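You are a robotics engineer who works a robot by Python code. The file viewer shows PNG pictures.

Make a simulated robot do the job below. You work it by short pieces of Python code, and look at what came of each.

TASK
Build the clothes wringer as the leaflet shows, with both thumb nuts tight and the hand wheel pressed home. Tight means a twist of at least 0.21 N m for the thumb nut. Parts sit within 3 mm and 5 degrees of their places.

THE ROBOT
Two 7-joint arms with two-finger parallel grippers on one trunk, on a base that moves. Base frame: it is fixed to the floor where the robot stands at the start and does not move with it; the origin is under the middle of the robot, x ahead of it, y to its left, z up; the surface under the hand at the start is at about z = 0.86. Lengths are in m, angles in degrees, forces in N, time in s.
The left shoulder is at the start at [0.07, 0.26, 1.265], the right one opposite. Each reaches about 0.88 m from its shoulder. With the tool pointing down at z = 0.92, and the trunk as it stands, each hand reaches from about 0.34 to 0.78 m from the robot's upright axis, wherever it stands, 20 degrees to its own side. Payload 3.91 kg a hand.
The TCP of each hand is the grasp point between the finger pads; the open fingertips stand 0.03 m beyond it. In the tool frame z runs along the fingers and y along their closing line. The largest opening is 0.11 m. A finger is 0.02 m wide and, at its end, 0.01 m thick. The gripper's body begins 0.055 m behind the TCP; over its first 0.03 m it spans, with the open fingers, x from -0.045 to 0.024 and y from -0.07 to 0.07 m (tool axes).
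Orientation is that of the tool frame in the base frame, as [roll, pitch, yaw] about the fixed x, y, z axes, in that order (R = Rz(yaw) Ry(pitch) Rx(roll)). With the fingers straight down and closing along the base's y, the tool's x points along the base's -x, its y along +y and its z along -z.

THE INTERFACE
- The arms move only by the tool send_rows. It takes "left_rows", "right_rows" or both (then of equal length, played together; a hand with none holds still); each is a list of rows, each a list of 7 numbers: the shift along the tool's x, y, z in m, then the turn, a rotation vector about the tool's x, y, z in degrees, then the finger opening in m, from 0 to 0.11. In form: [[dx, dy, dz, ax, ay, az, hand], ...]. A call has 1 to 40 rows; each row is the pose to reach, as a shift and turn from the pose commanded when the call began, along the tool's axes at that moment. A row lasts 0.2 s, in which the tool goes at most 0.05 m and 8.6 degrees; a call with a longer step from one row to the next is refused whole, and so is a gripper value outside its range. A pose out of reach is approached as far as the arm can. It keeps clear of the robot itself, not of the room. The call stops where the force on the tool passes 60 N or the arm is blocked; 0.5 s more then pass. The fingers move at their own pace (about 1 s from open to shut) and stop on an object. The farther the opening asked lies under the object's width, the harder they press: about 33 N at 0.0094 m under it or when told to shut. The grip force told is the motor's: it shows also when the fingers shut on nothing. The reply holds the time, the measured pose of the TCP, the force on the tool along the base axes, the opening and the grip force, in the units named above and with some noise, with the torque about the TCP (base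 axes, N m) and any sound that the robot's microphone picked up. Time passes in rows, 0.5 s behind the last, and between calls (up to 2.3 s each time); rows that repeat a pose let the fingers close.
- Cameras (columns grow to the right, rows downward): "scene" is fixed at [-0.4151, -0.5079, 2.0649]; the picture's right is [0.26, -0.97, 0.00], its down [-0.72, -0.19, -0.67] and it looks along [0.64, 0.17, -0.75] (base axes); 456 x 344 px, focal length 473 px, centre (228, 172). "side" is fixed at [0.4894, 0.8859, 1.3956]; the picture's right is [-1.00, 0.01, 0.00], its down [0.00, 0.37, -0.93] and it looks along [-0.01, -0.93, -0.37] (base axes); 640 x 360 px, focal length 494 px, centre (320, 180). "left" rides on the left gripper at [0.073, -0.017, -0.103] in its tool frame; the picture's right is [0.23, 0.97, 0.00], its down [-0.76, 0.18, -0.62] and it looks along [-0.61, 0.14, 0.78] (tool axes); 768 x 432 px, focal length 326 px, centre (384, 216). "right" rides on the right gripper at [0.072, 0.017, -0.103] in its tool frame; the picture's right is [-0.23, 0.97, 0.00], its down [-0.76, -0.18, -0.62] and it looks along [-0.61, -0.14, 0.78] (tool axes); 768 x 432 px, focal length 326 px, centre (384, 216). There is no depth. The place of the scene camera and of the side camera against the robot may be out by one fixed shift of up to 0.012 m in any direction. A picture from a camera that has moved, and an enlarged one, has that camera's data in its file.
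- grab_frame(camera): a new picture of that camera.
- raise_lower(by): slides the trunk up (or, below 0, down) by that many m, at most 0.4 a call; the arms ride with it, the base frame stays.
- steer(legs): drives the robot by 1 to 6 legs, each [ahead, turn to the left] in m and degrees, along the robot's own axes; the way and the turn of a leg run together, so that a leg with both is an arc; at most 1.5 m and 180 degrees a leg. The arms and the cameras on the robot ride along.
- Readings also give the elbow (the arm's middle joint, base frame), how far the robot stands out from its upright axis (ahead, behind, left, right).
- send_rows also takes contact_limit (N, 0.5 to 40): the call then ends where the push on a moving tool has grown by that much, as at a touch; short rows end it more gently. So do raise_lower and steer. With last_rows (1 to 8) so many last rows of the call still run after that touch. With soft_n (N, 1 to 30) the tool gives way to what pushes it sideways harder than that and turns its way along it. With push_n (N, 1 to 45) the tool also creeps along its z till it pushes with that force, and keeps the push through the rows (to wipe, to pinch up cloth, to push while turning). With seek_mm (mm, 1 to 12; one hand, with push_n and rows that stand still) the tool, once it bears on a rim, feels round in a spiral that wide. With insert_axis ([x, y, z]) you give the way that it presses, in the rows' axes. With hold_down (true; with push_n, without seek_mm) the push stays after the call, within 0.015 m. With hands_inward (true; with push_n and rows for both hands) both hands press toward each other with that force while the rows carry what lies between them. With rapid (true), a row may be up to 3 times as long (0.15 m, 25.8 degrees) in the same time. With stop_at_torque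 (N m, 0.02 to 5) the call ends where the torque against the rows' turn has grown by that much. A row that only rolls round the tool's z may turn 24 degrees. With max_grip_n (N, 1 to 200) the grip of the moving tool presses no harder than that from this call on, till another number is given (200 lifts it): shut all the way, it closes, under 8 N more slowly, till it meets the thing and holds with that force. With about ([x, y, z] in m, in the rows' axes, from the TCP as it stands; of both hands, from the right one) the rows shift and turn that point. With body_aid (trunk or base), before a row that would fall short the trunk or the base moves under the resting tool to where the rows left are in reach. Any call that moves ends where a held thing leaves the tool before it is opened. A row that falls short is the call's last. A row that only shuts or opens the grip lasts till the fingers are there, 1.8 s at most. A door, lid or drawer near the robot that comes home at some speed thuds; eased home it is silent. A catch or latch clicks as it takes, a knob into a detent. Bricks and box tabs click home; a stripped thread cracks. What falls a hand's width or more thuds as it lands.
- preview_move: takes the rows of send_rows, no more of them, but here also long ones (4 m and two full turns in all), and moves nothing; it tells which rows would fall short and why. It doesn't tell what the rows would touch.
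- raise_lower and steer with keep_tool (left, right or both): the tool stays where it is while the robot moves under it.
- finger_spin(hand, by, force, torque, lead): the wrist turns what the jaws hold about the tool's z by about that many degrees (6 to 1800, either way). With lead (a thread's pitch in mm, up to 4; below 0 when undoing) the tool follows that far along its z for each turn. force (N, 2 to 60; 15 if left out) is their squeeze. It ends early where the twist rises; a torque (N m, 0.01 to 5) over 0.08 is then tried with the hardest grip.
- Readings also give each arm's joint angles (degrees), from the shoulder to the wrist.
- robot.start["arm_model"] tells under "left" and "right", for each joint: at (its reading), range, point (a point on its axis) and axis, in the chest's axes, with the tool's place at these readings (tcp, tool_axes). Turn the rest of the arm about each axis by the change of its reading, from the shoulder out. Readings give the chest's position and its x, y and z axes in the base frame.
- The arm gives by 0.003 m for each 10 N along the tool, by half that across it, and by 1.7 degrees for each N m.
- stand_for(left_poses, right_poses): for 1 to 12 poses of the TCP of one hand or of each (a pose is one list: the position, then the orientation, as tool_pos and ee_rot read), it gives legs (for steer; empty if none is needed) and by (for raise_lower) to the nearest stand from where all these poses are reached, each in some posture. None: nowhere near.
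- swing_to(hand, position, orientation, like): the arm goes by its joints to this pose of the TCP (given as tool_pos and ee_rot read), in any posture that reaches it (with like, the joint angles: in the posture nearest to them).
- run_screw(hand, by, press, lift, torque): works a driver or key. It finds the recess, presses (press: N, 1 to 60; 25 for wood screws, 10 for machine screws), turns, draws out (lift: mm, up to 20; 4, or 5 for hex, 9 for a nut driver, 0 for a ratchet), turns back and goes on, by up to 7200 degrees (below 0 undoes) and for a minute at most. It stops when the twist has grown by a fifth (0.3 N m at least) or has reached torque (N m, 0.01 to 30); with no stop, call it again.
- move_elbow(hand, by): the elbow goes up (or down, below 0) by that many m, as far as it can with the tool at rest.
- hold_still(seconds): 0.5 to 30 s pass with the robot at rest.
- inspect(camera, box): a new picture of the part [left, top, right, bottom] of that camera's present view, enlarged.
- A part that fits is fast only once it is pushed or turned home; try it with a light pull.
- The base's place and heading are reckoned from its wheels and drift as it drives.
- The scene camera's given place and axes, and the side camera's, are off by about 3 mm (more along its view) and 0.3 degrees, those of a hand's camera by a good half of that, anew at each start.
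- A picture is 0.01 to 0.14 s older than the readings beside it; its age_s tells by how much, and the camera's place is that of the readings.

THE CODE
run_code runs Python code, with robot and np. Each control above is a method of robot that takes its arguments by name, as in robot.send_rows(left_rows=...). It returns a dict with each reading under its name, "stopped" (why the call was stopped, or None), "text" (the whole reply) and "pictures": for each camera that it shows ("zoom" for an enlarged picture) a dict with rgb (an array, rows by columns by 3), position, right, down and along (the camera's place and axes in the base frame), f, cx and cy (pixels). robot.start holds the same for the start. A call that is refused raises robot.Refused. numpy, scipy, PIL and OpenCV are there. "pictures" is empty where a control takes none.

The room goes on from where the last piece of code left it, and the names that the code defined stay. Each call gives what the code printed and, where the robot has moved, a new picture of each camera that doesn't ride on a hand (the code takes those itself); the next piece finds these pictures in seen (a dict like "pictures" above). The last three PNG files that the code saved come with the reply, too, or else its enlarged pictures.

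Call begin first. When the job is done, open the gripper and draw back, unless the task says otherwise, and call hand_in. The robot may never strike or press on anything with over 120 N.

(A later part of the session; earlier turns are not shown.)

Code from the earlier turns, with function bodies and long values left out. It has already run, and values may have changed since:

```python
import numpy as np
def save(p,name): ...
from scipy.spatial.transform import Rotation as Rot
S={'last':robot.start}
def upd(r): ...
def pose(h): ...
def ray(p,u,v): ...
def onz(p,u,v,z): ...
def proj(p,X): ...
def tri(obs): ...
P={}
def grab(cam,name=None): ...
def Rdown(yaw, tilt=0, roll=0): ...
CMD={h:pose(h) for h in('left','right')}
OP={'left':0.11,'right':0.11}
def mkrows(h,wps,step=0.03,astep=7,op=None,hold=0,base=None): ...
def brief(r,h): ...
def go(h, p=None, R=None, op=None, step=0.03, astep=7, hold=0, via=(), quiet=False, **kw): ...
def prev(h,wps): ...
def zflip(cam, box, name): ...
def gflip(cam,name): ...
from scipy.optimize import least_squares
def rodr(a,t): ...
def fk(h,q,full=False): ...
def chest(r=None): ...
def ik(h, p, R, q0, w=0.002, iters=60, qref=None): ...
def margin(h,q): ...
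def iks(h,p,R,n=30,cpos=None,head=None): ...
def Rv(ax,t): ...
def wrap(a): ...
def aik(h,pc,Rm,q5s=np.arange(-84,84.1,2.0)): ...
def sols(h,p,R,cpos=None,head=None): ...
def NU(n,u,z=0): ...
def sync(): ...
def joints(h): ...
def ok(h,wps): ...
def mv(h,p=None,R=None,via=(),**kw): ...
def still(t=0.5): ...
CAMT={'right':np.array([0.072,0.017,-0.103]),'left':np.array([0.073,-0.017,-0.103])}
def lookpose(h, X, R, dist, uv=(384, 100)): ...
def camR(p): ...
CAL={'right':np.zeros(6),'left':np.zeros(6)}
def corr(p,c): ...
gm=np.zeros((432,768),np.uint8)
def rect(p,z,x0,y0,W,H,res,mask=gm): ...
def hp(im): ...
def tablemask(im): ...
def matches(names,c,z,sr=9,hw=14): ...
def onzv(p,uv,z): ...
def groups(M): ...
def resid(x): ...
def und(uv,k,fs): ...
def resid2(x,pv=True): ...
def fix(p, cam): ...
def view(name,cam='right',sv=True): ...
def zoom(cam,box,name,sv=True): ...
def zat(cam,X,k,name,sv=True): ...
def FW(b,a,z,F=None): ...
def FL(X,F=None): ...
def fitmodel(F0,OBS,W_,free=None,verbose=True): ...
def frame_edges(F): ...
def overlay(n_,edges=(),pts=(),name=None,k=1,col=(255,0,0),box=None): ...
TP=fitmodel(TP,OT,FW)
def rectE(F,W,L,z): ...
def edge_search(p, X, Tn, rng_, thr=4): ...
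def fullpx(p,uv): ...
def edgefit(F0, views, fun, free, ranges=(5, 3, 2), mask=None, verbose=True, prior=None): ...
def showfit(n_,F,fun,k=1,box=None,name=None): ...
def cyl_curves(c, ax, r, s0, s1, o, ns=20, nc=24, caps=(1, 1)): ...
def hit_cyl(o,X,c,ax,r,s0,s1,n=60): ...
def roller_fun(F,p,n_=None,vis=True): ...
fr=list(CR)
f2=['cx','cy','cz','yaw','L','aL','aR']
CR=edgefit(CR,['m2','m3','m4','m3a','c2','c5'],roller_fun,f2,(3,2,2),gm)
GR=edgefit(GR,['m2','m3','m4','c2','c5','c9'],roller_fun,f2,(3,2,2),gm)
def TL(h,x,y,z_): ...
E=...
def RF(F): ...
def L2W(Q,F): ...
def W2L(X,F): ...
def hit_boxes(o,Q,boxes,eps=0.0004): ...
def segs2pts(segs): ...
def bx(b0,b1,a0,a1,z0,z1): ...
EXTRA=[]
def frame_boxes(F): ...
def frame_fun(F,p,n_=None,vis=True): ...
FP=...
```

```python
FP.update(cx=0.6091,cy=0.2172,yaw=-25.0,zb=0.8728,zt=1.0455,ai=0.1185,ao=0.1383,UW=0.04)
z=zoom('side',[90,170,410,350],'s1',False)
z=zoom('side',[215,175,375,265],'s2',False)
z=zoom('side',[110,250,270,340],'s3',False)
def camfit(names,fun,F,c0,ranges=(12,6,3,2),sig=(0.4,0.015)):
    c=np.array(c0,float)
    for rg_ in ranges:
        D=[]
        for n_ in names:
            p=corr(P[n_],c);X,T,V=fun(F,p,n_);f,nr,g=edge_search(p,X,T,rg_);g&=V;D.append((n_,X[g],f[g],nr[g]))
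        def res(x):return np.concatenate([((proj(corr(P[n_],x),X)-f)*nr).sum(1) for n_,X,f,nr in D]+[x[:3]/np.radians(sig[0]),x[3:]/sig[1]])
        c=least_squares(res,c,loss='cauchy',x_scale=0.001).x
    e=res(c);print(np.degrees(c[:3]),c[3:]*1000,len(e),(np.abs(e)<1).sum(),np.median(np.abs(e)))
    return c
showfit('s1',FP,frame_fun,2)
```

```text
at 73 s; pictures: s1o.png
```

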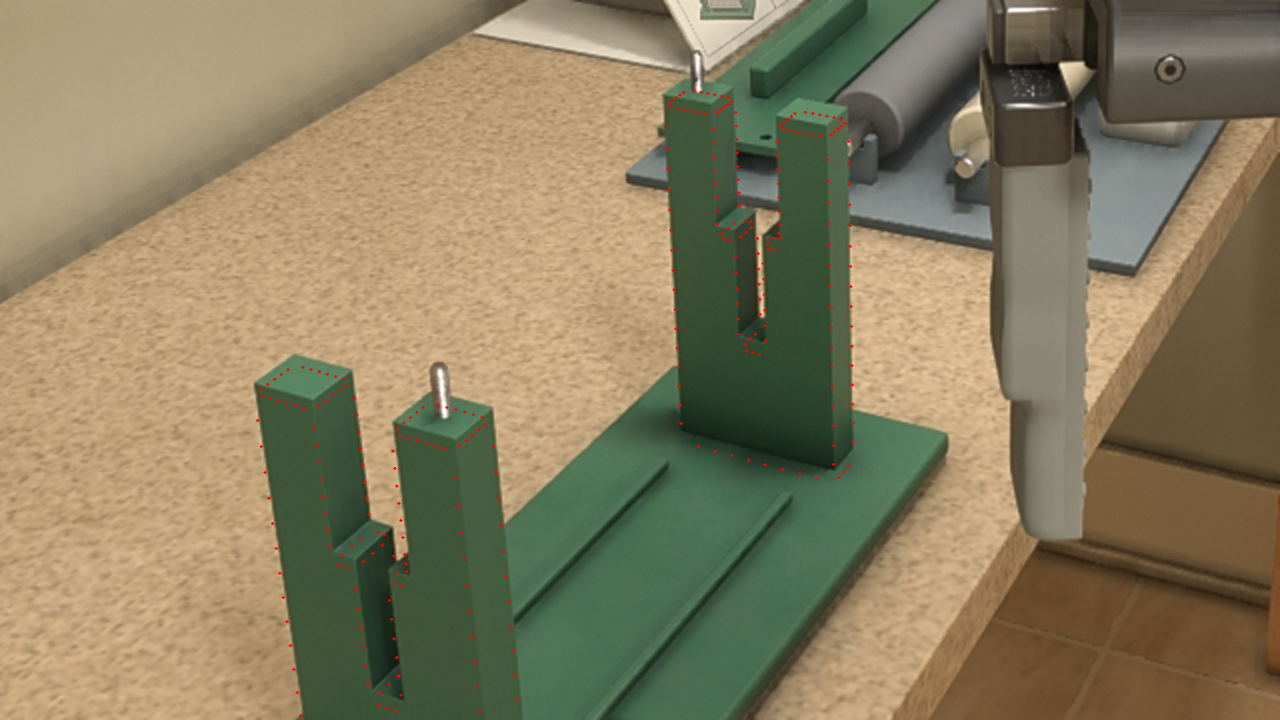

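```python
c=camfit(['s1'],frame_fun,FP,np.zeros(6),(10,6,3,2))
c=camfit(['s1','s2','s3'],frame_fun,FP,c,(4,3,2))
CAL['side']=c
z=zoom('side',[90,170,410,350],'s1',False);showfit('s1',FP,frame_fun,2,[100,0,520,360])
```

```text
[-0.2691  0.2578  0.178 ] [-3.3446  1.6036  1.6919] 299 288 0.17008311956043196
[-0.2418  0.2832  0.1944] [-3.7304  2.0792  2.109 ] 572 542 0.21442843458600414
at 73 s; pictures: s1o.png
```

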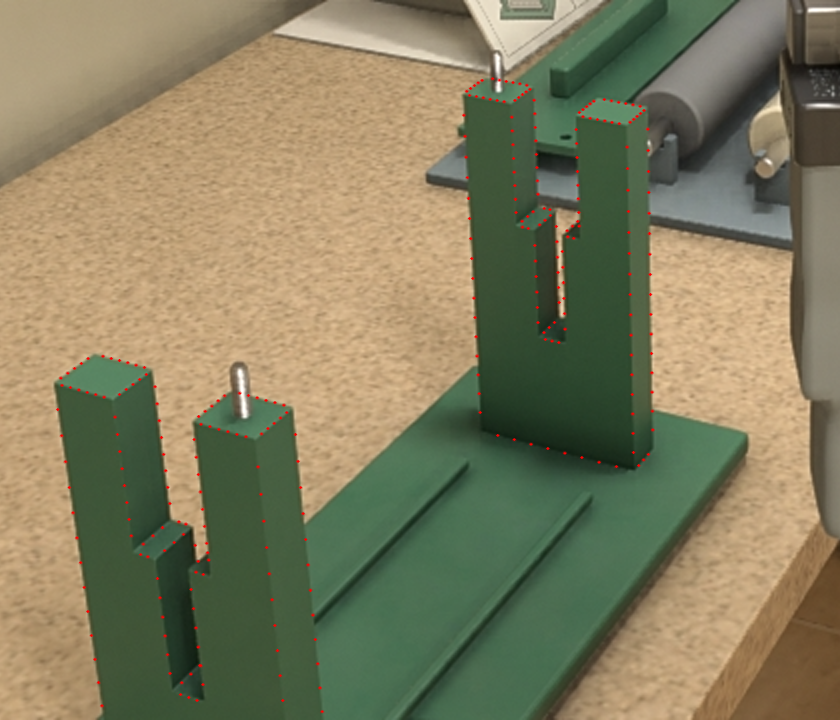

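```python
def tray_fun(F,p,n_=None,vis=True):
    W_,L_,z=F['W'],F['L'],F['zt']
    Q,T=segs2pts([((W_,-L_+.004,z),(W_,L_-.004,z),30),((-W_,-L_+.004,z),(-W_,L_-.004,z),30),((-W_+.004,L_,z),(W_-.004,L_,z),12),((-W_+.004,-L_,z),(W_-.004,-L_,z),12)])
    return L2W(Q,F),RF(F).apply(T),np.ones(len(Q),bool)
gp=FW(0,-0.022,1.0,TP);Rg=Rdown(TP['yaw']+270)
print(gp)
mv('right',gp,Rg,via=[([0.30,-0.36,1.02],Rdown(156))]);still();print(joints('right'),S['last']['right_elbow'])
view('t1')
overlay('t1',rectE(TP,TP['W'],TP['L'],TP['zt']),k=2,box=[150,0,650,290])
```

```text
[ 0.2898 -0.3574  1.    ]
right t 78.5 stop None pos [0.2905, -0.3586, 0.9982] rot [179.9, 0.2, 67.4] F [0.5, 0.0, 0.1] T [0.03, 0.02, 0.02] op 0.1099 gf 0.0
[  72.   121.9 -113.8  118.1  -50.7   -8.8 -156.5] [0.1094, -0.3625, 1.412]
at 79 s; pictures: scene, side, t1.png, t1o.png
```

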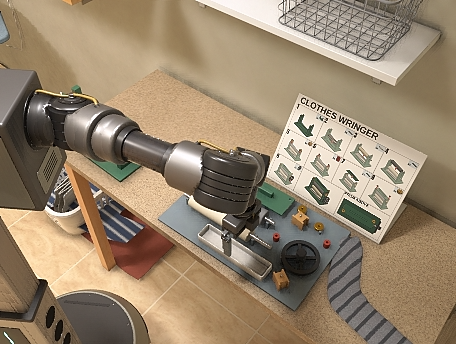

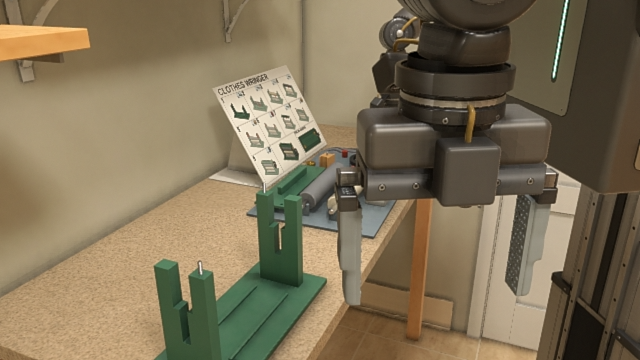

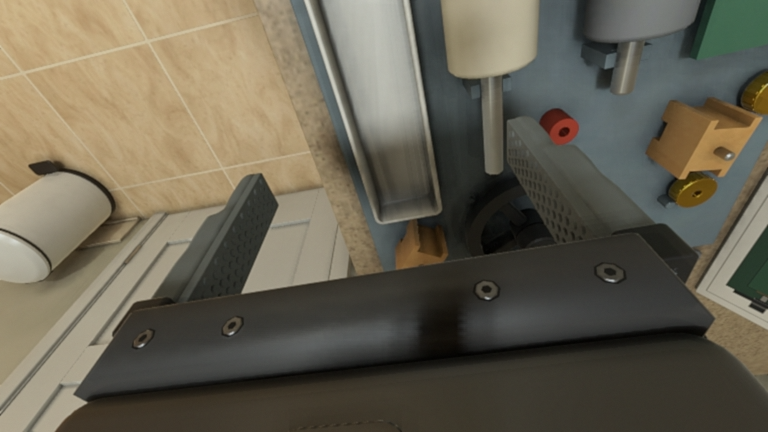

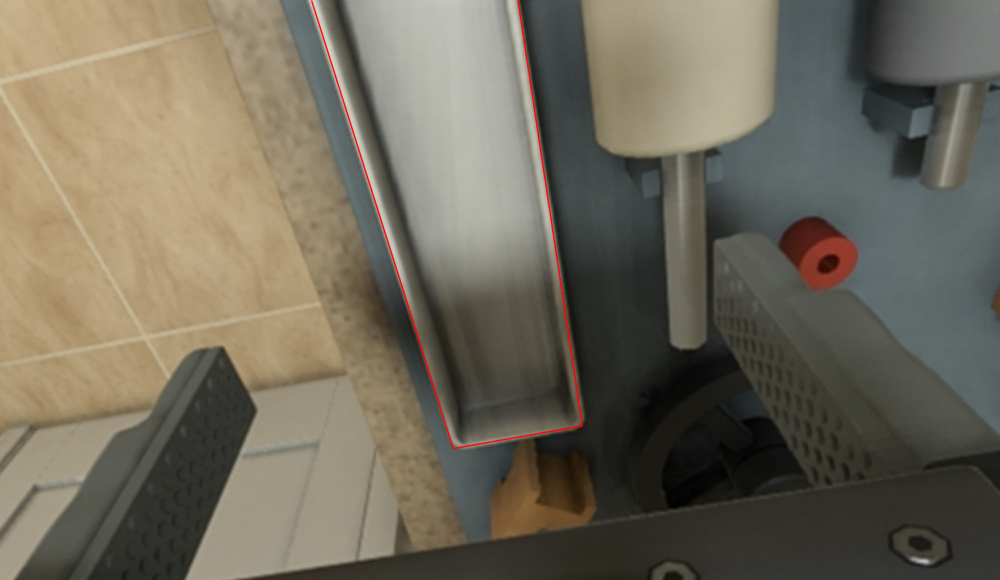

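```python
TP=edgefit(TP,['m2','m3','m4','t1','m3a'],tray_fun,['cx','cy','yaw','L','W','zt'],(2,1.5),gm)
T1=edgefit(TP,['t1'],tray_fun,['cx','cy','yaw'],(2,1.5),gm)
def go(h,p=None,R=None,op=None,step=0.03,astep=7,hold=0,via=(),quiet=False,**kw):
    pm,Rm=pose(h)
    rows,end=mkrows(h,list(via)+[(p,R)],step,astep,op,hold,base=(pm,Rm))
    assert len(rows)<=40,len(rows)
    r=upd(robot.send_rows(**{h+'_rows':rows},**kw))
    if op is not None: OP[h]=op
    CMD[h]=pose(h)
    if not quiet: brief(r,h)
    return r
def ex(h,p,R,tol=0.0003,n=3,quiet=False,**kw):
    # go, then trim on the measured pose
    p=np.array(p,float);r=mv(h,p,R,quiet=True,hold=1,**kw)
    kw2={k:v for k,v in kw.items() if k=='contact_limit'}
    for i in range(n):
        if r['stopped']:break
        pm,Rm=pose(h)
        if np.linalg.norm(pm-p)<tol and np.degrees((Rm.inv()*R).magnitude())<0.15:break
        r=go(h,p,R,quiet=True,hold=1,**kw2)
    if not quiet:brief(r,h);print('   err mm',np.round((pose(h)[0]-p)*1000,2))
    return r
def rel(h,d=(0,0,0),op=None,n=1,hold=0,quiet=False,**kw):
    # shift along base axes from the commanded pose
    R=pose(h)[1];dl=R.inv().apply(np.array(d,float));o=OP[h] if op is None else op
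    rows=[[*map(float,dl*(i+1)/n),0,0,0,o] for i in range(n)];rows+=[rows[-1]]*hold
    r=upd(robot.send_rows(**{h+'_rows':rows},**kw));OP[h]=o;CMD[h]=pose(h)
    if not quiet:brief(r,h)
    return r
Rg=Rdown(T1['yaw']+270)
ex('right',FW(0,-0.024,0.945,T1),Rg,op=0.068)
view('t2');overlay('t2',rectE(T1,TP['W'],TP['L'],TP['zt']),k=1)
```

```text
{'cx': 0.2978, 'cy': -0.338, 'yaw': -22.6715, 'L': 0.1141, 'W': 0.0267, 'zt': 0.8979} n 262 inl 227 med 0.24
{'cx': 0.2978, 'cy': -0.3383, 'yaw': -22.5476} n 52 inl 52 med 0.09
right t 82.3 stop None pos [0.2869, -0.3601, 0.9469] rot [-179.9, -0.2, 67.6] F [-0.4, -0.5, -0.1] T [0.03, 0.03, -0.03] op 0.0683 gf 0.1
   err mm [-1.72  0.33  1.9 ]
at 82 s; pictures: scene, side, t2.png, t2o.png
```

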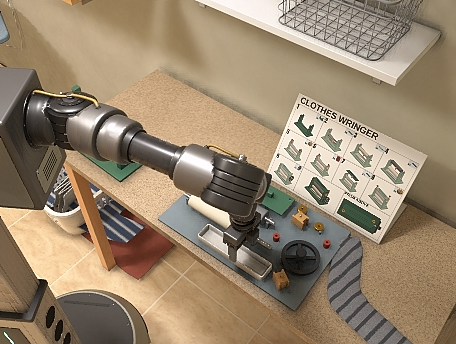

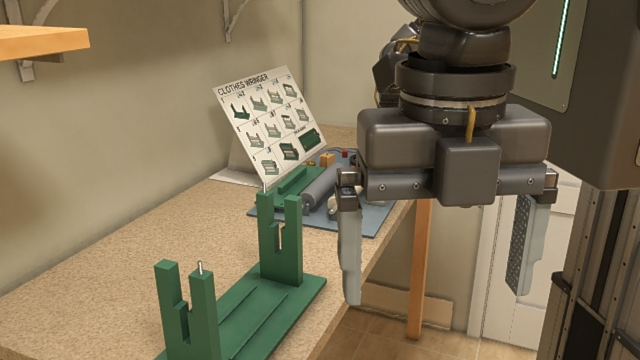

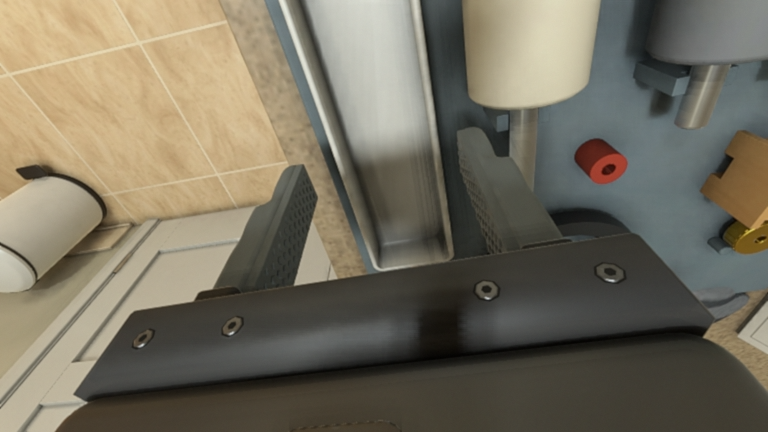

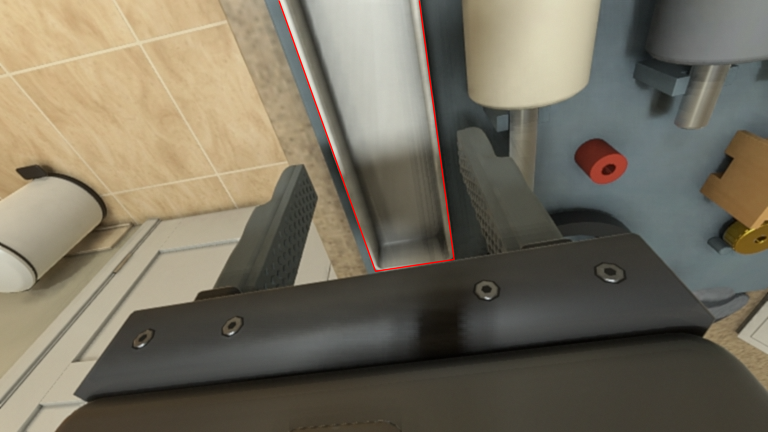

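```python
tg=FW(0,-0.024,0.945,T1)
def e():return np.round((pose('right')[0]-tg)*1000,2)
for i in range(3):still(1);print('still',e(),joints('right'))
for d in[(0.001,0,0),(0.001,0,0),(0,0,-0.001),(0,0,-0.001),(0,0,0),(0,0,0)]:
    rel('right',d,quiet=True);print(d,e(),joints('right'));still(1);print('    ',e())
```

```text
still [-1.72  0.23  1.8 ] [  79.4  117.2 -128.8  111.3  -42.8  -10.8 -160.5]
still [-1.72  0.23  1.8 ] [  79.4  117.2 -128.8  111.3  -42.8  -10.8 -160.5]
still [-1.72  0.23  1.8 ] [  79.4  117.2 -128.8  111.3  -42.8  -10.8 -160.5]
(0.001, 0, 0) [-0.12 -0.17  0.1 ] [  79.4  117.  -128.7  111.3  -42.8  -10.8 -160.4]
     [ 0.18 -0.37 -0.1 ]
(0.001, 0, 0) [ 2.08 -0.07  0.3 ] [  79.5  116.8 -128.8  111.2  -42.8  -10.8 -160.2]
     [ 2.18 -0.17  0.3 ]
(0, 0, -0.001) [ 0.68 -0.37 -1.2 ] [  79.6  116.7 -129.1  111.   -42.5  -10.8 -160.3]
     [ 0.68 -0.47 -1.2 ]
(0, 0, -0.001) [ 1.88 -0.97 -2.8 ] [  79.7  116.5 -129.4  110.8  -42.3  -10.8 -160.3]
     [ 1.78 -0.97 -2.8 ]
(0, 0, 0) [ 1.78 -0.97 -2.8 ] [  79.7  116.5 -129.4  110.8  -42.3  -10.8 -160.3]
     [ 1.78 -0.97 -2.8 ]
(0, 0, 0) [ 1.78 -0.97 -2.8 ] [  79.7  116.5 -129.4  110.8  -42.3  -10.8 -160.3]
     [ 1.78 -0.97 -2.8 ]
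at 94 s; pictures: scene, side
```

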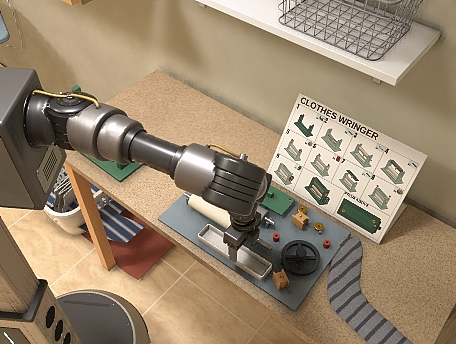

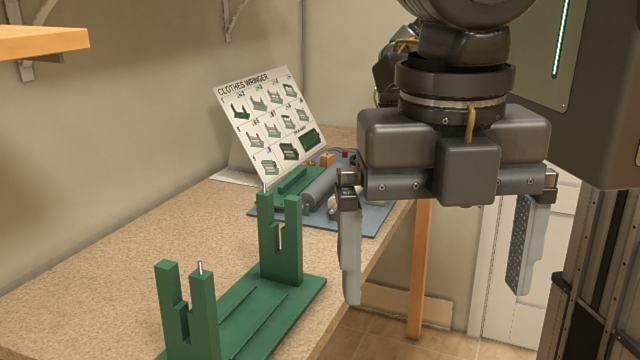

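```python
def trim(h,p,R,tol=0.0005,atol=0.2,n=8,gain=0.6,w=(1,1,1),**kw):
    p=np.array(p,float);r=S['last']
    for i in range(n):
        pm,Rm=pose(h);d=p-pm;dr=(Rm.inv()*R).as_rotvec()
        if np.linalg.norm(d*np.array(w))<tol and np.degrees(np.linalg.norm(dr))<atol:break
        row=[*map(float,Rm.inv().apply(d)*gain),*map(float,np.degrees(dr)*gain),OP[h]]
        r=upd(robot.send_rows(**{h+'_rows':[row,row]},**kw))
        if r['stopped']:break
    CMD[h]=pose(h);return r
def ex(h,p,R,tol=0.0006,n=8,quiet=False,w=(1,1,1),**kw):
    p=np.array(p,float);r=mv(h,p,R,quiet=True,hold=1,**kw)
    if not r['stopped']:r=trim(h,p,R,tol,n=n,w=w,**{k:v for k,v in kw.items() if k=='contact_limit'})
    if not quiet:brief(r,h);print('   err mm',np.round((pose(h)[0]-p)*1000,2))
    return r
def grip(h,o,hold=0,**kw):
    r=upd(robot.send_rows(**{h+'_rows':[[0,0,0,0,0,0,o]]*(1+hold)},**kw));OP[h]=o;CMD[h]=pose(h);brief(r,h);return r
def snd(r):
    t=r['text'];
    for l in t.split('\n'):
        if not any(l.startswith(k) for k in('time_s','left_','right_','trunk','robot x','stands','chest')):print('  >>',l)
r=ex('right',FW(0,-0.024,0.911,T1),Rg,contact_limit=6,step=0.01)
view('t3');T2=edgefit(T1,['t3'],tray_fun,['cx','cy','yaw'],(2,1.5),gm,prior=dict(cx=0.002,cy=0.002))
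print(FL(pose('right')[0],T1),FL(pose('right')[0],T2))
```

```text
right t 101.5 stop None pos [0.2888, -0.3607, 0.9125] rot [179.7, -0.3, 67.3] F [-0.8, -0.1, -0.1] T [-0.01, 0.0, 0.03] op 0.0683 gf 0.1
   err mm [ 0.18 -0.27  1.5 ]
{'cx': 0.2976, 'cy': -0.3382, 'yaw': -22.8037} n 32 inl 24 med 0.2
[ 0.0003 -0.0242  0.9125] [ 0.0007 -0.0242  0.9125]
at 102 s; pictures: scene, side, t3.png
```

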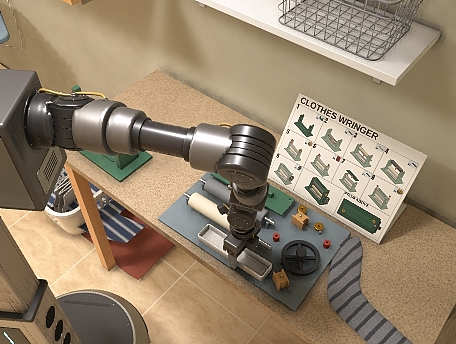

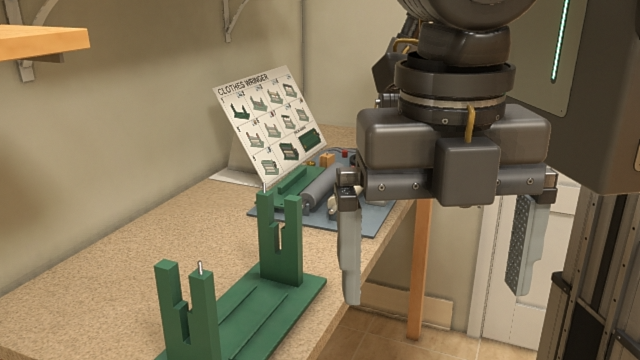

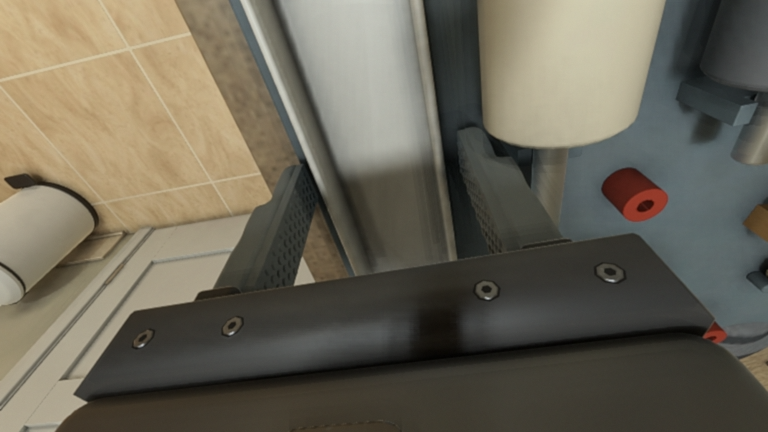

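```python
F0=np.array(still(1)['right_force']);print(F0,joints('right'))
r=grip('right',0.0,hold=1,max_grip_n=25);snd(r)
pg,Rg_m=pose('right')
def inhand(X,R=None,h='right'):
    p,Rm=pose(h);return Rm.inv().apply(np.array(X)-p),(Rm.inv()*R if R is not None else None)
HOLD=inhand([T1['cx'],T1['cy'],TP['zt']],Rot.from_euler('z',T1['yaw'],degrees=True));print(HOLD[0],HOLD[1].as_euler('xyz',degrees=True))
view('t4',sv=False)
r=rel('right',(0,0,0.08),n=8);snd(r)
print(np.array(still(1)['right_force'])-F0)
view('t5');
```

```text
[ 0.3 -0.1 -0.3] [  61.8  106.7 -130.8  108.4  -21.7   -9.1 -155.8]
right t 103.8 stop None pos [0.289, -0.361, 0.913] rot [179.8, -0.4, 67.2] F [0.2, 0.4, -0.3] T [-0.05, 0.03, 0.0] op 0.0533 gf 22.4
  >> right joints allow a turn about the tool's z of: [350.0, -20.0]
[ 0.0243 -0.0007  0.0153] [179.6009  -0.2018  89.7476]
right t 105.9 stop None pos [0.2885, -0.3615, 0.9912] rot [179.8, -0.4, 67.2] F [-0.3, 0.2, -1.0] T [-0.05, -0.02, -0.02] op 0.0533 gf 22.1
  >> right joints allow a turn about the tool's z of: [330.0, -20.0]
[-0.3  0.3 -0.9]
at 107 s; pictures: scene, side, t5.png
```

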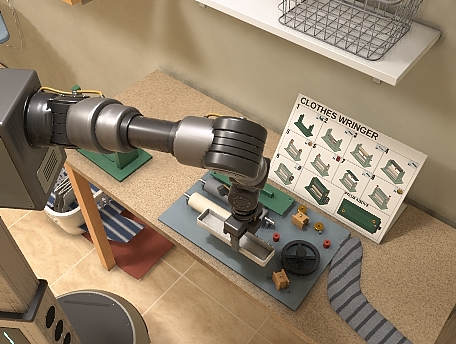

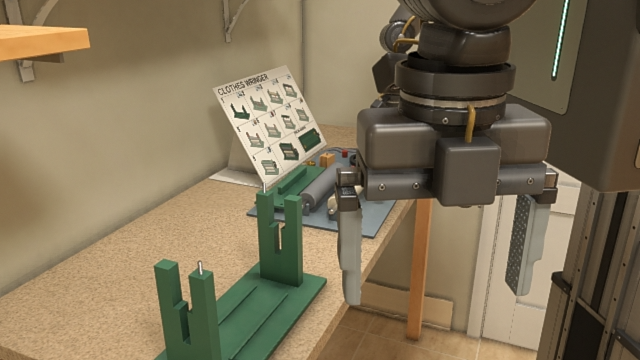

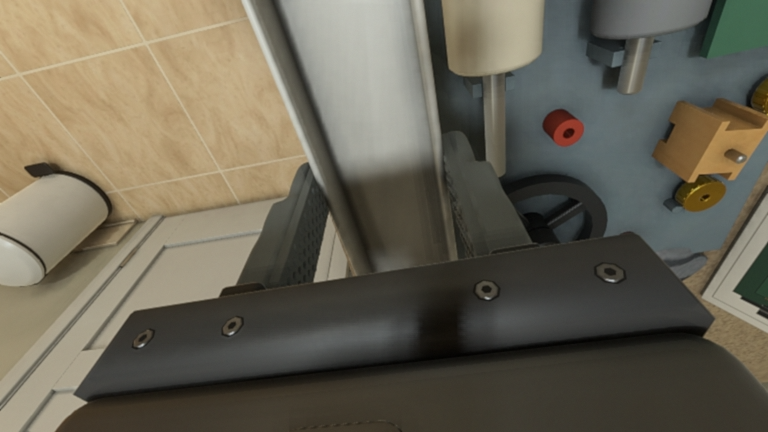

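```python
def target(Xw,Rw,H=None):
    H=H or HOLD;Rt=Rw*H[1].inv();return np.array(Xw)-Rt.apply(H[0]),Rt
def held(H=None,h='right'):
    H=H or HOLD;p,R=pose(h);return p+R.apply(H[0]),R*H[1]
Rf=Rot.from_euler('z',FP['yaw'],degrees=True)
HOLD=(np.array([0.0243,0.0,0.0153]),Rot.from_euler('xyz',[179.6,0,90],degrees=True))
pt,Rt=target(FW(0,0,1.115),Rf);print(pt)
via=[([0.47,-0.28,1.02],None),([0.56,-0.16,1.07],None),([0.58,-0.10,1.135],Rt)]
r=mv('right',pt,Rt,via=via);snd(r);print(joints('right'))
pt,Rt=target(FW(0,0,1.08),Rf);ex('right',pt,Rt)
def trayF():
    X,R=held();e=R.as_euler('ZXY',degrees=True);return dict(cx=X[0],cy=X[1],cz=X[2],yaw=e[0],pitch=e[1],roll=e[2],L=TP['L'],W=TP['W'],zt=0.0)
z=zoom('side',[120,160,340,284],'s1',False);showfit('s1',trayF(),tray_fun,2)
```

```text
[0.5988 0.1951 1.1301]
right t 113.3 stop None pos [0.5981, 0.1981, 1.127] rot [179.9, -0.2, 65.4] F [-0.3, 0.4, -0.9] T [-0.01, 0.01, 0.02] op 0.0533 gf 21.9
  >> right joints allow a turn about the tool's z of: [220.0, -120.0]
[ 105.9   17.6 -109.8  111.5  -70.6    8.5  -52.9]
right t 118.7 stop None pos [0.5988, 0.1947, 1.0947] rot [-179.7, -0.2, 64.7] F [-0.2, -0.7, -0.3] T [-0.03, -0.02, 0.01] op 0.0533 gf 22.3
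   err mm [ 0.01 -0.38 -0.43]
at 119 s; pictures: scene, side, s1o.png
```

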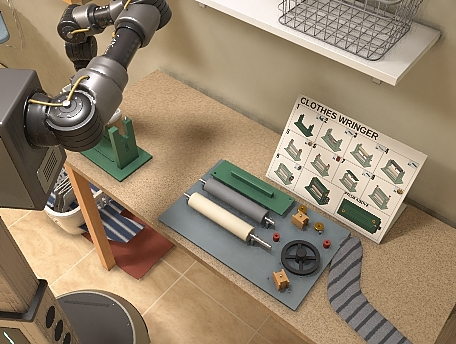

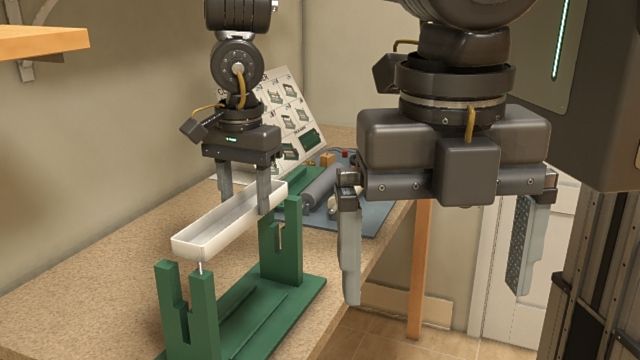

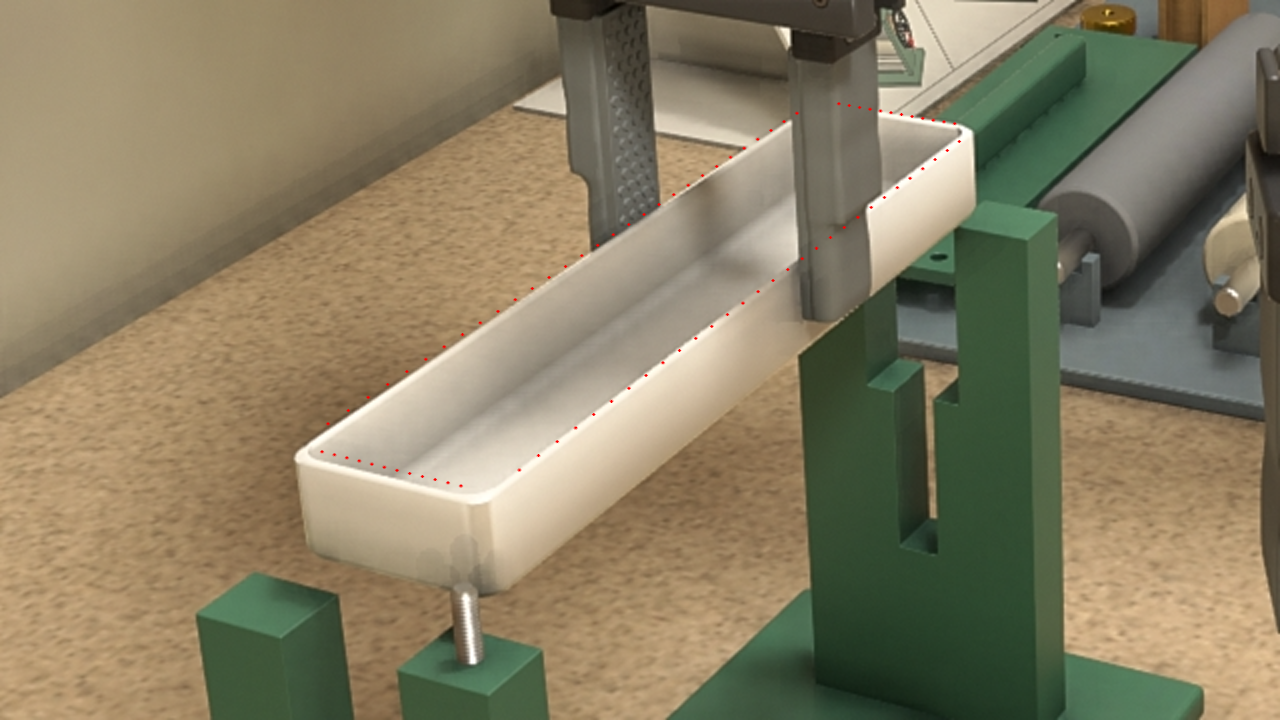

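```python
def toolR(zdir,xhint):
    z=np.array(zdir,float);z/=np.linalg.norm(z);x=np.array(xhint,float);x-=z*(x@z);x/=np.linalg.norm(x)
    return Rot.from_matrix(np.c_[x,np.cross(z,x),z])
Cf=FW(0,0,0.99);out=[]
for az in(-25,-35,-45,-55):
  for el in(0,10,20,30,45):   # tool axis below horizontal
    for up in(1,-1):
      for d in(0.3,0.36):
        zd=np.array([np.cos(np.radians(az))*np.cos(np.radians(el)),np.sin(np.radians(az))*np.cos(np.radians(el)),-np.sin(np.radians(el))])
        R=toolR(zd,[0,0,up]);p=lookpose('left',Cf,R,d,(384,115))
        o=sols('left',p,R)
        if len(o) and o[0,0]>8:print(az,el,up,d,np.round(p,3),np.round(FL(p),3),np.round(o[0,:8]).astype(int),np.round(o[0,8:],2))
```

```text
-25 0 -1 0.3 [0.447 0.285 0.955] [-0.176 -0.007  0.955] [ 39  -1  20 -78 105  44   1   6] [0.12 0.61 1.01]
-25 0 -1 0.36 [0.394 0.304 0.934] [-0.232 -0.012  0.934] [ 40  -8  23 -77 104  44   9   5] [0.07 0.62 1.02]
-25 10 -1 0.3 [0.444 0.286 0.987] [-0.179 -0.007  0.987] [ 27   7  22 -90 117  56 -19  -1] [0.16 0.63 1.01]
-25 10 -1 0.36 [0.388 0.307 0.975] [-0.238 -0.012  0.975] [ 24   2  26 -94 120  60 -12  -3] [0.13 0.65 1.02]
-25 20 -1 0.3 [0.445 0.286 1.018] [-0.177 -0.007  1.018] [ 16  12  18 -94 128  68 -38 -14] [0.2  0.61 1.01]
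-25 20 -1 0.36 [0.389 0.306 1.017] [-0.237 -0.012  1.017] [ 10 -38   2 -33 134   0 -31 -19] [-0.07  0.47  1.06]
-25 30 -1 0.3 [0.452 0.282 1.048] [-0.17  -0.007  1.048] [   9   82   -5 -137  135  -14 -100  139] [0.51 0.52 1.3 ]
-25 45 1 0.3 [0.522 0.266 1.139] [-0.1    0.007  1.139] [  11  109  -12 -115  133  -72  -48   22] [0.5  0.46 1.48]
-35 0 1 0.3 [0.469 0.324 1.025] [-0.172  0.038  1.025] [  10   38   27 -123  118   72  -14 -162] [0.31 0.69 1.09]
-35 0 -1 0.3 [0.461 0.312 0.955] [-0.175  0.023  0.955] [ 38  13  29 -90 106  44   0  18] [0.19 0.68 1.04]
-35 0 -1 0.36 [0.412 0.34  0.934] [-0.23   0.028  0.934] [ 38   6  33 -88 106  44   8  17] [0.14 0.7  1.04]
-35 10 -1 0.3 [0.458 0.314 0.987] [-0.178  0.024  0.987] [  26   28   30 -110  118   58  -21   16] [0.26 0.7  1.07]
-35 10 -1 0.36 [0.407 0.344 0.975] [-0.236  0.029  0.975] [  23   22   35 -112  121   60  -14   12] [0.21 0.72 1.07]
-35 20 -1 0.3 [0.46  0.313 1.018] [-0.176  0.024  1.018] [  15   39   26 -119  129   68  -41   11] [0.32 0.69 1.09]
-35 20 -1 0.36 [0.408 0.343 1.017] [-0.235  0.029  1.017] [  9 -20  25 -40 135   0 -34   4] [0.02 0.63 1.04]
-35 45 1 0.3 [0.531 0.28  1.139] [-0.097  0.024  1.139] [  11  121   -9 -135  133  -24  -49  -13] [0.48 0.49 1.55]
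-45 0 1 0.3 [0.49  0.347 1.025] [-0.163  0.067  1.025] [  25   45   35 -122  116   56   -7 -147] [0.32 0.74 1.13]
-45 0 1 0.36 [0.454 0.39  1.046] [-0.214  0.091  1.046] [  19   46   43 -127  125   58   -3 -151] [0.29 0.78 1.16]
-45 0 -1 0.3 [0.48  0.337 0.955] [-0.168  0.053  0.955] [  40   27   35 -101  104   42    4   31] [0.25 0.72 1.08]
-45 0 -1 0.36 [0.437 0.373 0.934] [-0.222  0.068  0.934] [ 40  20  40 -99 104  42  12  29] [0.2  0.74 1.08]
-45 10 1 0.3 [0.496 0.341 1.055] [-0.155  0.064  1.055] [  18   57   34 -129  126   56  -25 -147] [0.37 0.74 1.18]
-45 10 -1 0.3 [0.477 0.339 0.987] [-0.171  0.055  0.987] [  27   42   36 -118  117   48  -15   32] [0.31 0.74 1.12]
-45 10 -1 0.36 [0.432 0.377 0.975] [-0.228  0.07   0.975] [ 25 -23   3   4 119 -58  -9   8] [0.02 0.52 1.01]
-45 20 1 0.3 [0.506 0.331 1.083] [-0.142  0.059  1.083] [  11   31   38  -73  133    0  -42 -137] [0.27 0.75 1.11]
-45 20 -1 0.3 [0.479 0.337 1.018] [-0.169  0.054  1.018] [ 17 -12  -3   0 127 -66 -35  23] [0.09 0.49 1.  ]
-45 20 -1 0.36 [0.433 0.376 1.017] [-0.227  0.07   1.017] [ 11   2  44 -57 133   0 -27  26] [0.13 0.76 1.08]
-45 30 1 0.3 [0.519 0.318 1.108] [-0.125  0.053  1.108] [   9   73   32 -109  135    0  -54 -102] [0.42 0.74 1.27]
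-45 30 -1 0.3 [0.484 0.332 1.048] [-0.162  0.051  1.048] [ 10  40  38 -86 134   0 -51  51] [0.3  0.75 1.13]
-45 45 1 0.3 [0.543 0.293 1.139] [-0.092  0.041  1.139] [ 14  78  18 -82 130 -70 -42 -45] [0.48 0.66 1.3 ]
-55 0 1 0.3 [0.514 0.365 1.025] [-0.149  0.094  1.025] [  33   48   41 -113  111   38    5 -136] [0.31 0.77 1.16]
-55 0 1 0.36 [0.486 0.414 1.046] [-0.195  0.126  1.046] [  27   51   50 -118  117   40    8 -137] [0.29 0.81 1.2 ]
-55 0 -1 0.3 [0.502 0.357 0.955] [-0.156  0.082  0.955] [ 45  -2  23 -29  99 -32  14  13] [0.13 0.64 1.02]
-55 0 -1 0.36 [0.466 0.4   0.934] [-0.207  0.105  0.934] [ 46  -8  25 -22  98 -38  20  10] [0.09 0.66 1.03]
-55 10 1 0.3 [0.519 0.358 1.055] [-0.141  0.09   1.055] [  24    1   18  -15  120  -52  -14 -148] [0.16 0.62 1.01]
-55 10 1 0.36 [0.494 0.403 1.085] [-0.183  0.12   1.085] [  16   -1   17    0  128  -66  -10 -139] [0.14 0.63 1.01]
-55 10 -1 0.3 [0.5   0.36  0.987] [-0.159  0.083  0.987] [ 33  -5  16 -14 111 -50  -7  18] [0.12 0.61 1.01]
-55 10 -1 0.36 [0.463 0.405 0.975] [-0.212  0.109  0.975] [ 31 -11  21  -8 113 -52   0  18] [0.08 0.63 1.02]
-55 20 1 0.3 [0.527 0.347 1.083] [-0.129  0.083  1.083] [  18   11   16  -15  126  -66  -28 -130] [0.22 0.62 1.02]
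-55 20 1 0.36 [0.505 0.387 1.122] [-0.166  0.11   1.122] [   9   59   52  -95  135    0  -25 -120] [0.31 0.82 1.24]
-55 20 -1 0.3 [0.502 0.358 1.018] [-0.157  0.082  1.018] [ 23   0  16 -13 121 -60 -23  33] [0.15 0.61 1.01]
-55 20 -1 0.36 [0.463 0.404 1.017] [-0.211  0.108  1.017] [ 18  -7  20  -4 126 -64 -16  34] [0.11 0.64 1.02]
-55 30 1 0.3 [0.537 0.332 1.108] [-0.113  0.074  1.108] [  15   31   23  -35  129  -68  -36 -104] [0.32 0.68 1.08]
-55 30 -1 0.3 [0.506 0.352 1.048] [-0.151  0.079  1.048] [ 16  13  21 -23 128 -68 -35  57] [0.22 0.65 1.03]
-55 30 -1 0.36 [0.468 0.398 1.057] [-0.204  0.104  1.057] [   9   58   52 -104  135    0  -30   57] [0.3  0.82 1.23]
-55 45 1 0.3 [0.558 0.303 1.139] [-0.083  0.056  1.139] [ 19  72  23 -75 125 -64 -32 -69] [0.46 0.69 1.27]
-55 45 1 0.36 [0.548 0.326 1.194] [-0.102  0.073  1.194] [ 13  79  26 -71 131 -70 -25 -59] [0.46 0.71 1.32]
-55 45 -1 0.3 [0.518 0.335 1.09 ] [-0.133  0.068  1.09 ] [ 13  55  28 -64 131 -70 -38 103] [0.4  0.71 1.19]
at 119 s; pictures: none, as the robot has not moved
```

```python
def dirv(az,el):return np.array([np.cos(np.radians(az))*np.cos(np.radians(el)),np.sin(np.radians(az))*np.cos(np.radians(el)),-np.sin(np.radians(el))])
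RL=toolR(dirv(-50,0),[0,0,1]);pL=lookpose('left',FW(0,0,0.99),RL,0.38,(384,110));print(pL,FL(pL))
pL0=pL-0.06*dirv(-50,0)
for q in(pL,pL0):
    o=sols('left',q,RL);print(np.round(o[:3],2))
print(ok('left',[(pL0,RL)]))
print(ok('left',[([0.45,0.58,1.13],None),(pL0,RL)]))
```

```text
[0.4565 0.4185 1.0485] [-0.2234  0.118   1.0485]
[[  21.15   49.9    49.61 -125.79  122.85   50.      3.93 -144.21    0.28
     0.81    1.19]
 [  21.09   48.22   50.36 -122.99  122.91   48.      4.11 -144.44    0.27
     0.81    1.19]
 [  21.03   46.45   51.05 -120.12  122.97   46.      4.28 -144.67    0.27
     0.81    1.18]]
[[  19.16   46.44   58.9  -125.57  124.84   48.     12.3  -145.71    0.23
     0.84    1.21]
 [  19.11   44.34   59.64 -122.28  124.89   46.     12.44 -145.9     0.22
     0.84    1.21]
 [  19.06   42.11   60.31 -118.87  124.94   44.     12.57 -146.08    0.21
     0.84    1.21]]
PREVIEW: left hand would fall short: row 1, 2, 3, 4, 5, 6, 7 (row 1: joint 3, 4 at its end (1 is at the shoulder); short by 0.022 m and 11.0 degrees; another posture of the arm reaches the last pose; with body_aid the robot looks for a place from which the rows are in reach)
False
True
at 119 s; pictures: scene, side
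```

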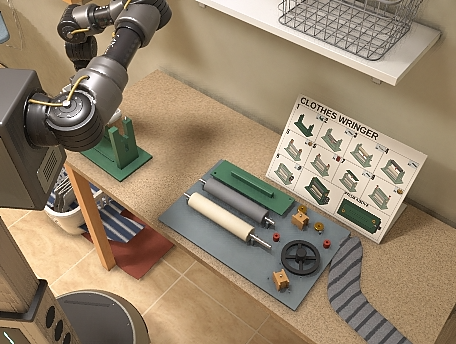

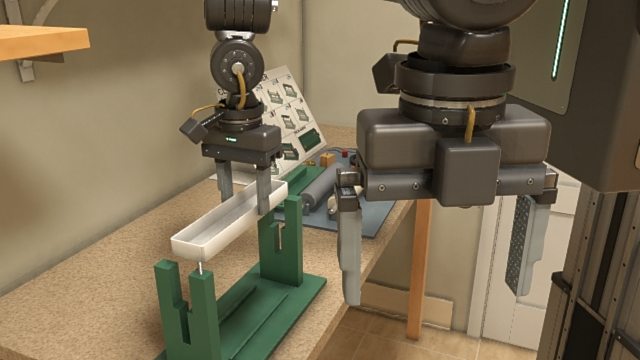

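```python
r=mv('left',pL0,RL,via=[([0.45,0.58,1.13],None)],astep=5);print(joints('left'),r['left_elbow'])
r=mv('left',pL,RL);still();print(joints('left'),r['left_elbow'])
view('l1','left');showfit('l1',FP,frame_fun,1)
```

```text
left t 124.7 stop None pos [0.4175, 0.4653, 1.0469] rot [2.9, -90.0, 127.3] F [0.3, 0.2, 0.8] T [-0.01, -0.02, 0.01] op 0.11 gf 0.1
[  42.5   60.3 -119.6  124.8   44.6   12.6 -146. ] [0.2144, 0.8419, 1.2056]
left t 125.9 stop None pos [0.4562, 0.4189, 1.051] rot [114.3, -90.0, 15.9] F [-0.2, -0.2, 0.0] T [0.02, 0.0, 0.03] op 0.11 gf 0.1
[  43.8   52.2 -115.6  123.4   43.     4.3 -145.1] [0.2531, 0.818, 1.1794]
at 126 s; pictures: scene, side, l1.png, l1o.png
```

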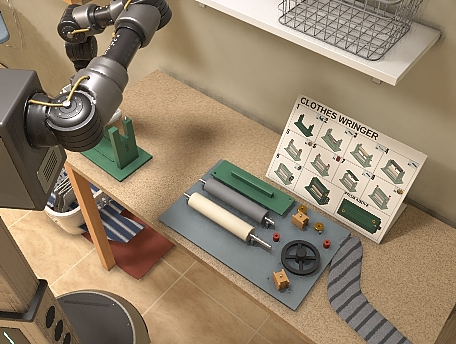

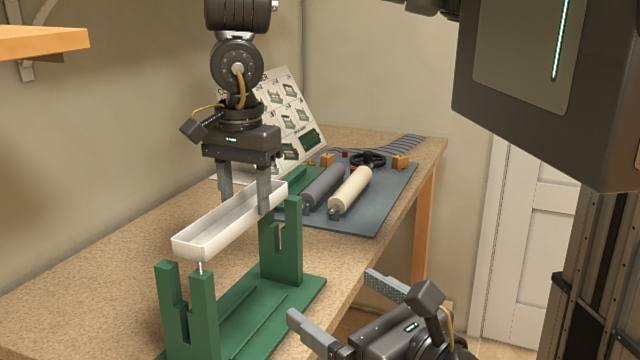

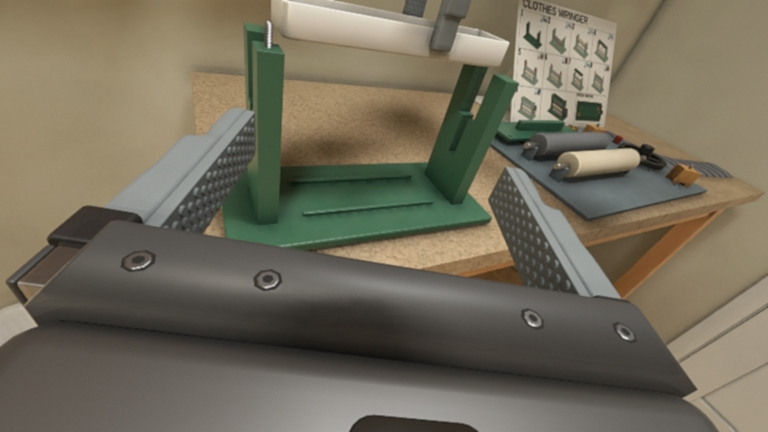

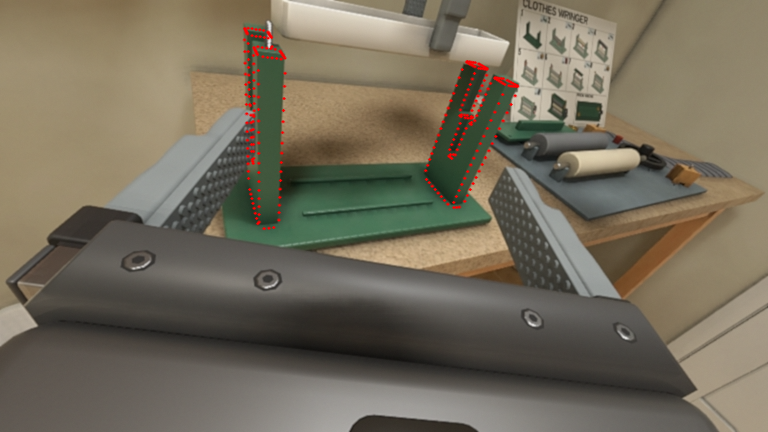

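```python
camp=pL+RL.apply(CAMT['left'])+[0,0,0.01]
RL=toolR(dirv(-50,-7),[0,0,1]);pL=camp-RL.apply(CAMT['left'])
r=mv('left',pL,RL);still(1)
CAL['left']=np.zeros(6)
zoom('left',[200,0,584,216],'l1',False);view('l0_','left',False)
CAL['left']=camfit(['l1'],frame_fun,FP,np.zeros(6),(10,6,3,2),(0.3,0.004))
zoom('left',[200,0,584,216],'l1',False)
zoom('side',[120,160,340,284],'s1',False)
def tray_fun2(F,p,n_=None,vis=True):
    W_,L_,H_=F['W'],F['L'],F['H'];c=0.006;sg=[]
    for z in(-0.0004,-H_):
        sg+=[((W_,-L_+c,z),(W_,L_-c,z),30),((-W_,-L_+c,z),(-W_,L_-c,z),30),((-W_+c,L_,z),(W_-c,L_,z),10),((-W_+c,-L_,z),(W_-c,-L_,z),10)]
    Q,T=segs2pts(sg);o=W2L(p['position'],F);rc=0.004
    V=~hit_boxes(o,Q,[bx(-W_,W_,-L_,L_,-H_,0)],0.0002)
    # keep only outline edges
    top=Q[:,2]>-0.001;side=np.where(np.abs(np.abs(Q[:,0])-W_)<1e-6,np.sign(Q[:,0])*(o[0]-Q[:,0]),np.sign(Q[:,1])*(o[1]-Q[:,1]))>0
    V=(top&~side)|(~top&side)
    for sb in(1,-1):
        for sa in(1,-1):
            cc=np.array([sb*(W_-rc),sa*(L_-rc),0]);v=(o-cc)[:2];v/=np.linalg.norm(v)
            for s2 in(1,-1):
                nrm=np.array([-v[1],v[0],0])*s2;q=cc+rc*nrm+np.outer(np.linspace(-H_+0.004,-0.004,8),[0,0,1])
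                Q=np.vstack([Q,q]);T=np.vstack([T,np.tile([0,0,1.],(8,1))]);V=np.r_[V,[nrm[0]*sb>0 and nrm[1]*sa>0]*8]
    return L2W(Q,F),RF(F).apply(T),V
T0=trayF();T0.update(H=0.028,L=0.115,W=0.027)
TF=edgefit(T0,['l1','s1'],tray_fun2,['cx','cy','cz','yaw','pitch','L','W','H'],(4,3,2))
print(FL([TF['cx'],TF['cy'],TF['cz']]),FL([T0['cx'],T0['cy'],T0['cz']]),T0['yaw'],T0['pitch'])
showfit('l1',TF,tray_fun2,2,[60,0,700,260]);showfit('s1',TF,tray_fun2,2,[100,20,550,340])
```

```text
left t 127.0 stop None pos [0.4629, 0.413, 1.0715] rot [2.5, -83.2, 127.0] F [0.8, 0.3, -0.2] T [0.0, 0.01, -0.02] op 0.11 gf 0.0
[-0.0502 -0.0978 -0.1061] [ 0.6795  2.2732 -0.217 ] 243 207 0.3719738864413369
{'cx': 0.6089, 'cy': 0.2206, 'cz': 1.0797, 'yaw': -25.3473, 'pitch': -0.6023, 'L': 0.1151, 'W': 0.0269, 'H': 0.0239} n 187 inl 175 med 0.11
[-0.0016  0.003   1.0797] [-0.0002 -0.0005  1.0792] -25.29790561872091 -0.1999945169435185
at 128 s; pictures: scene, side, l1o.png, s1o.png
```

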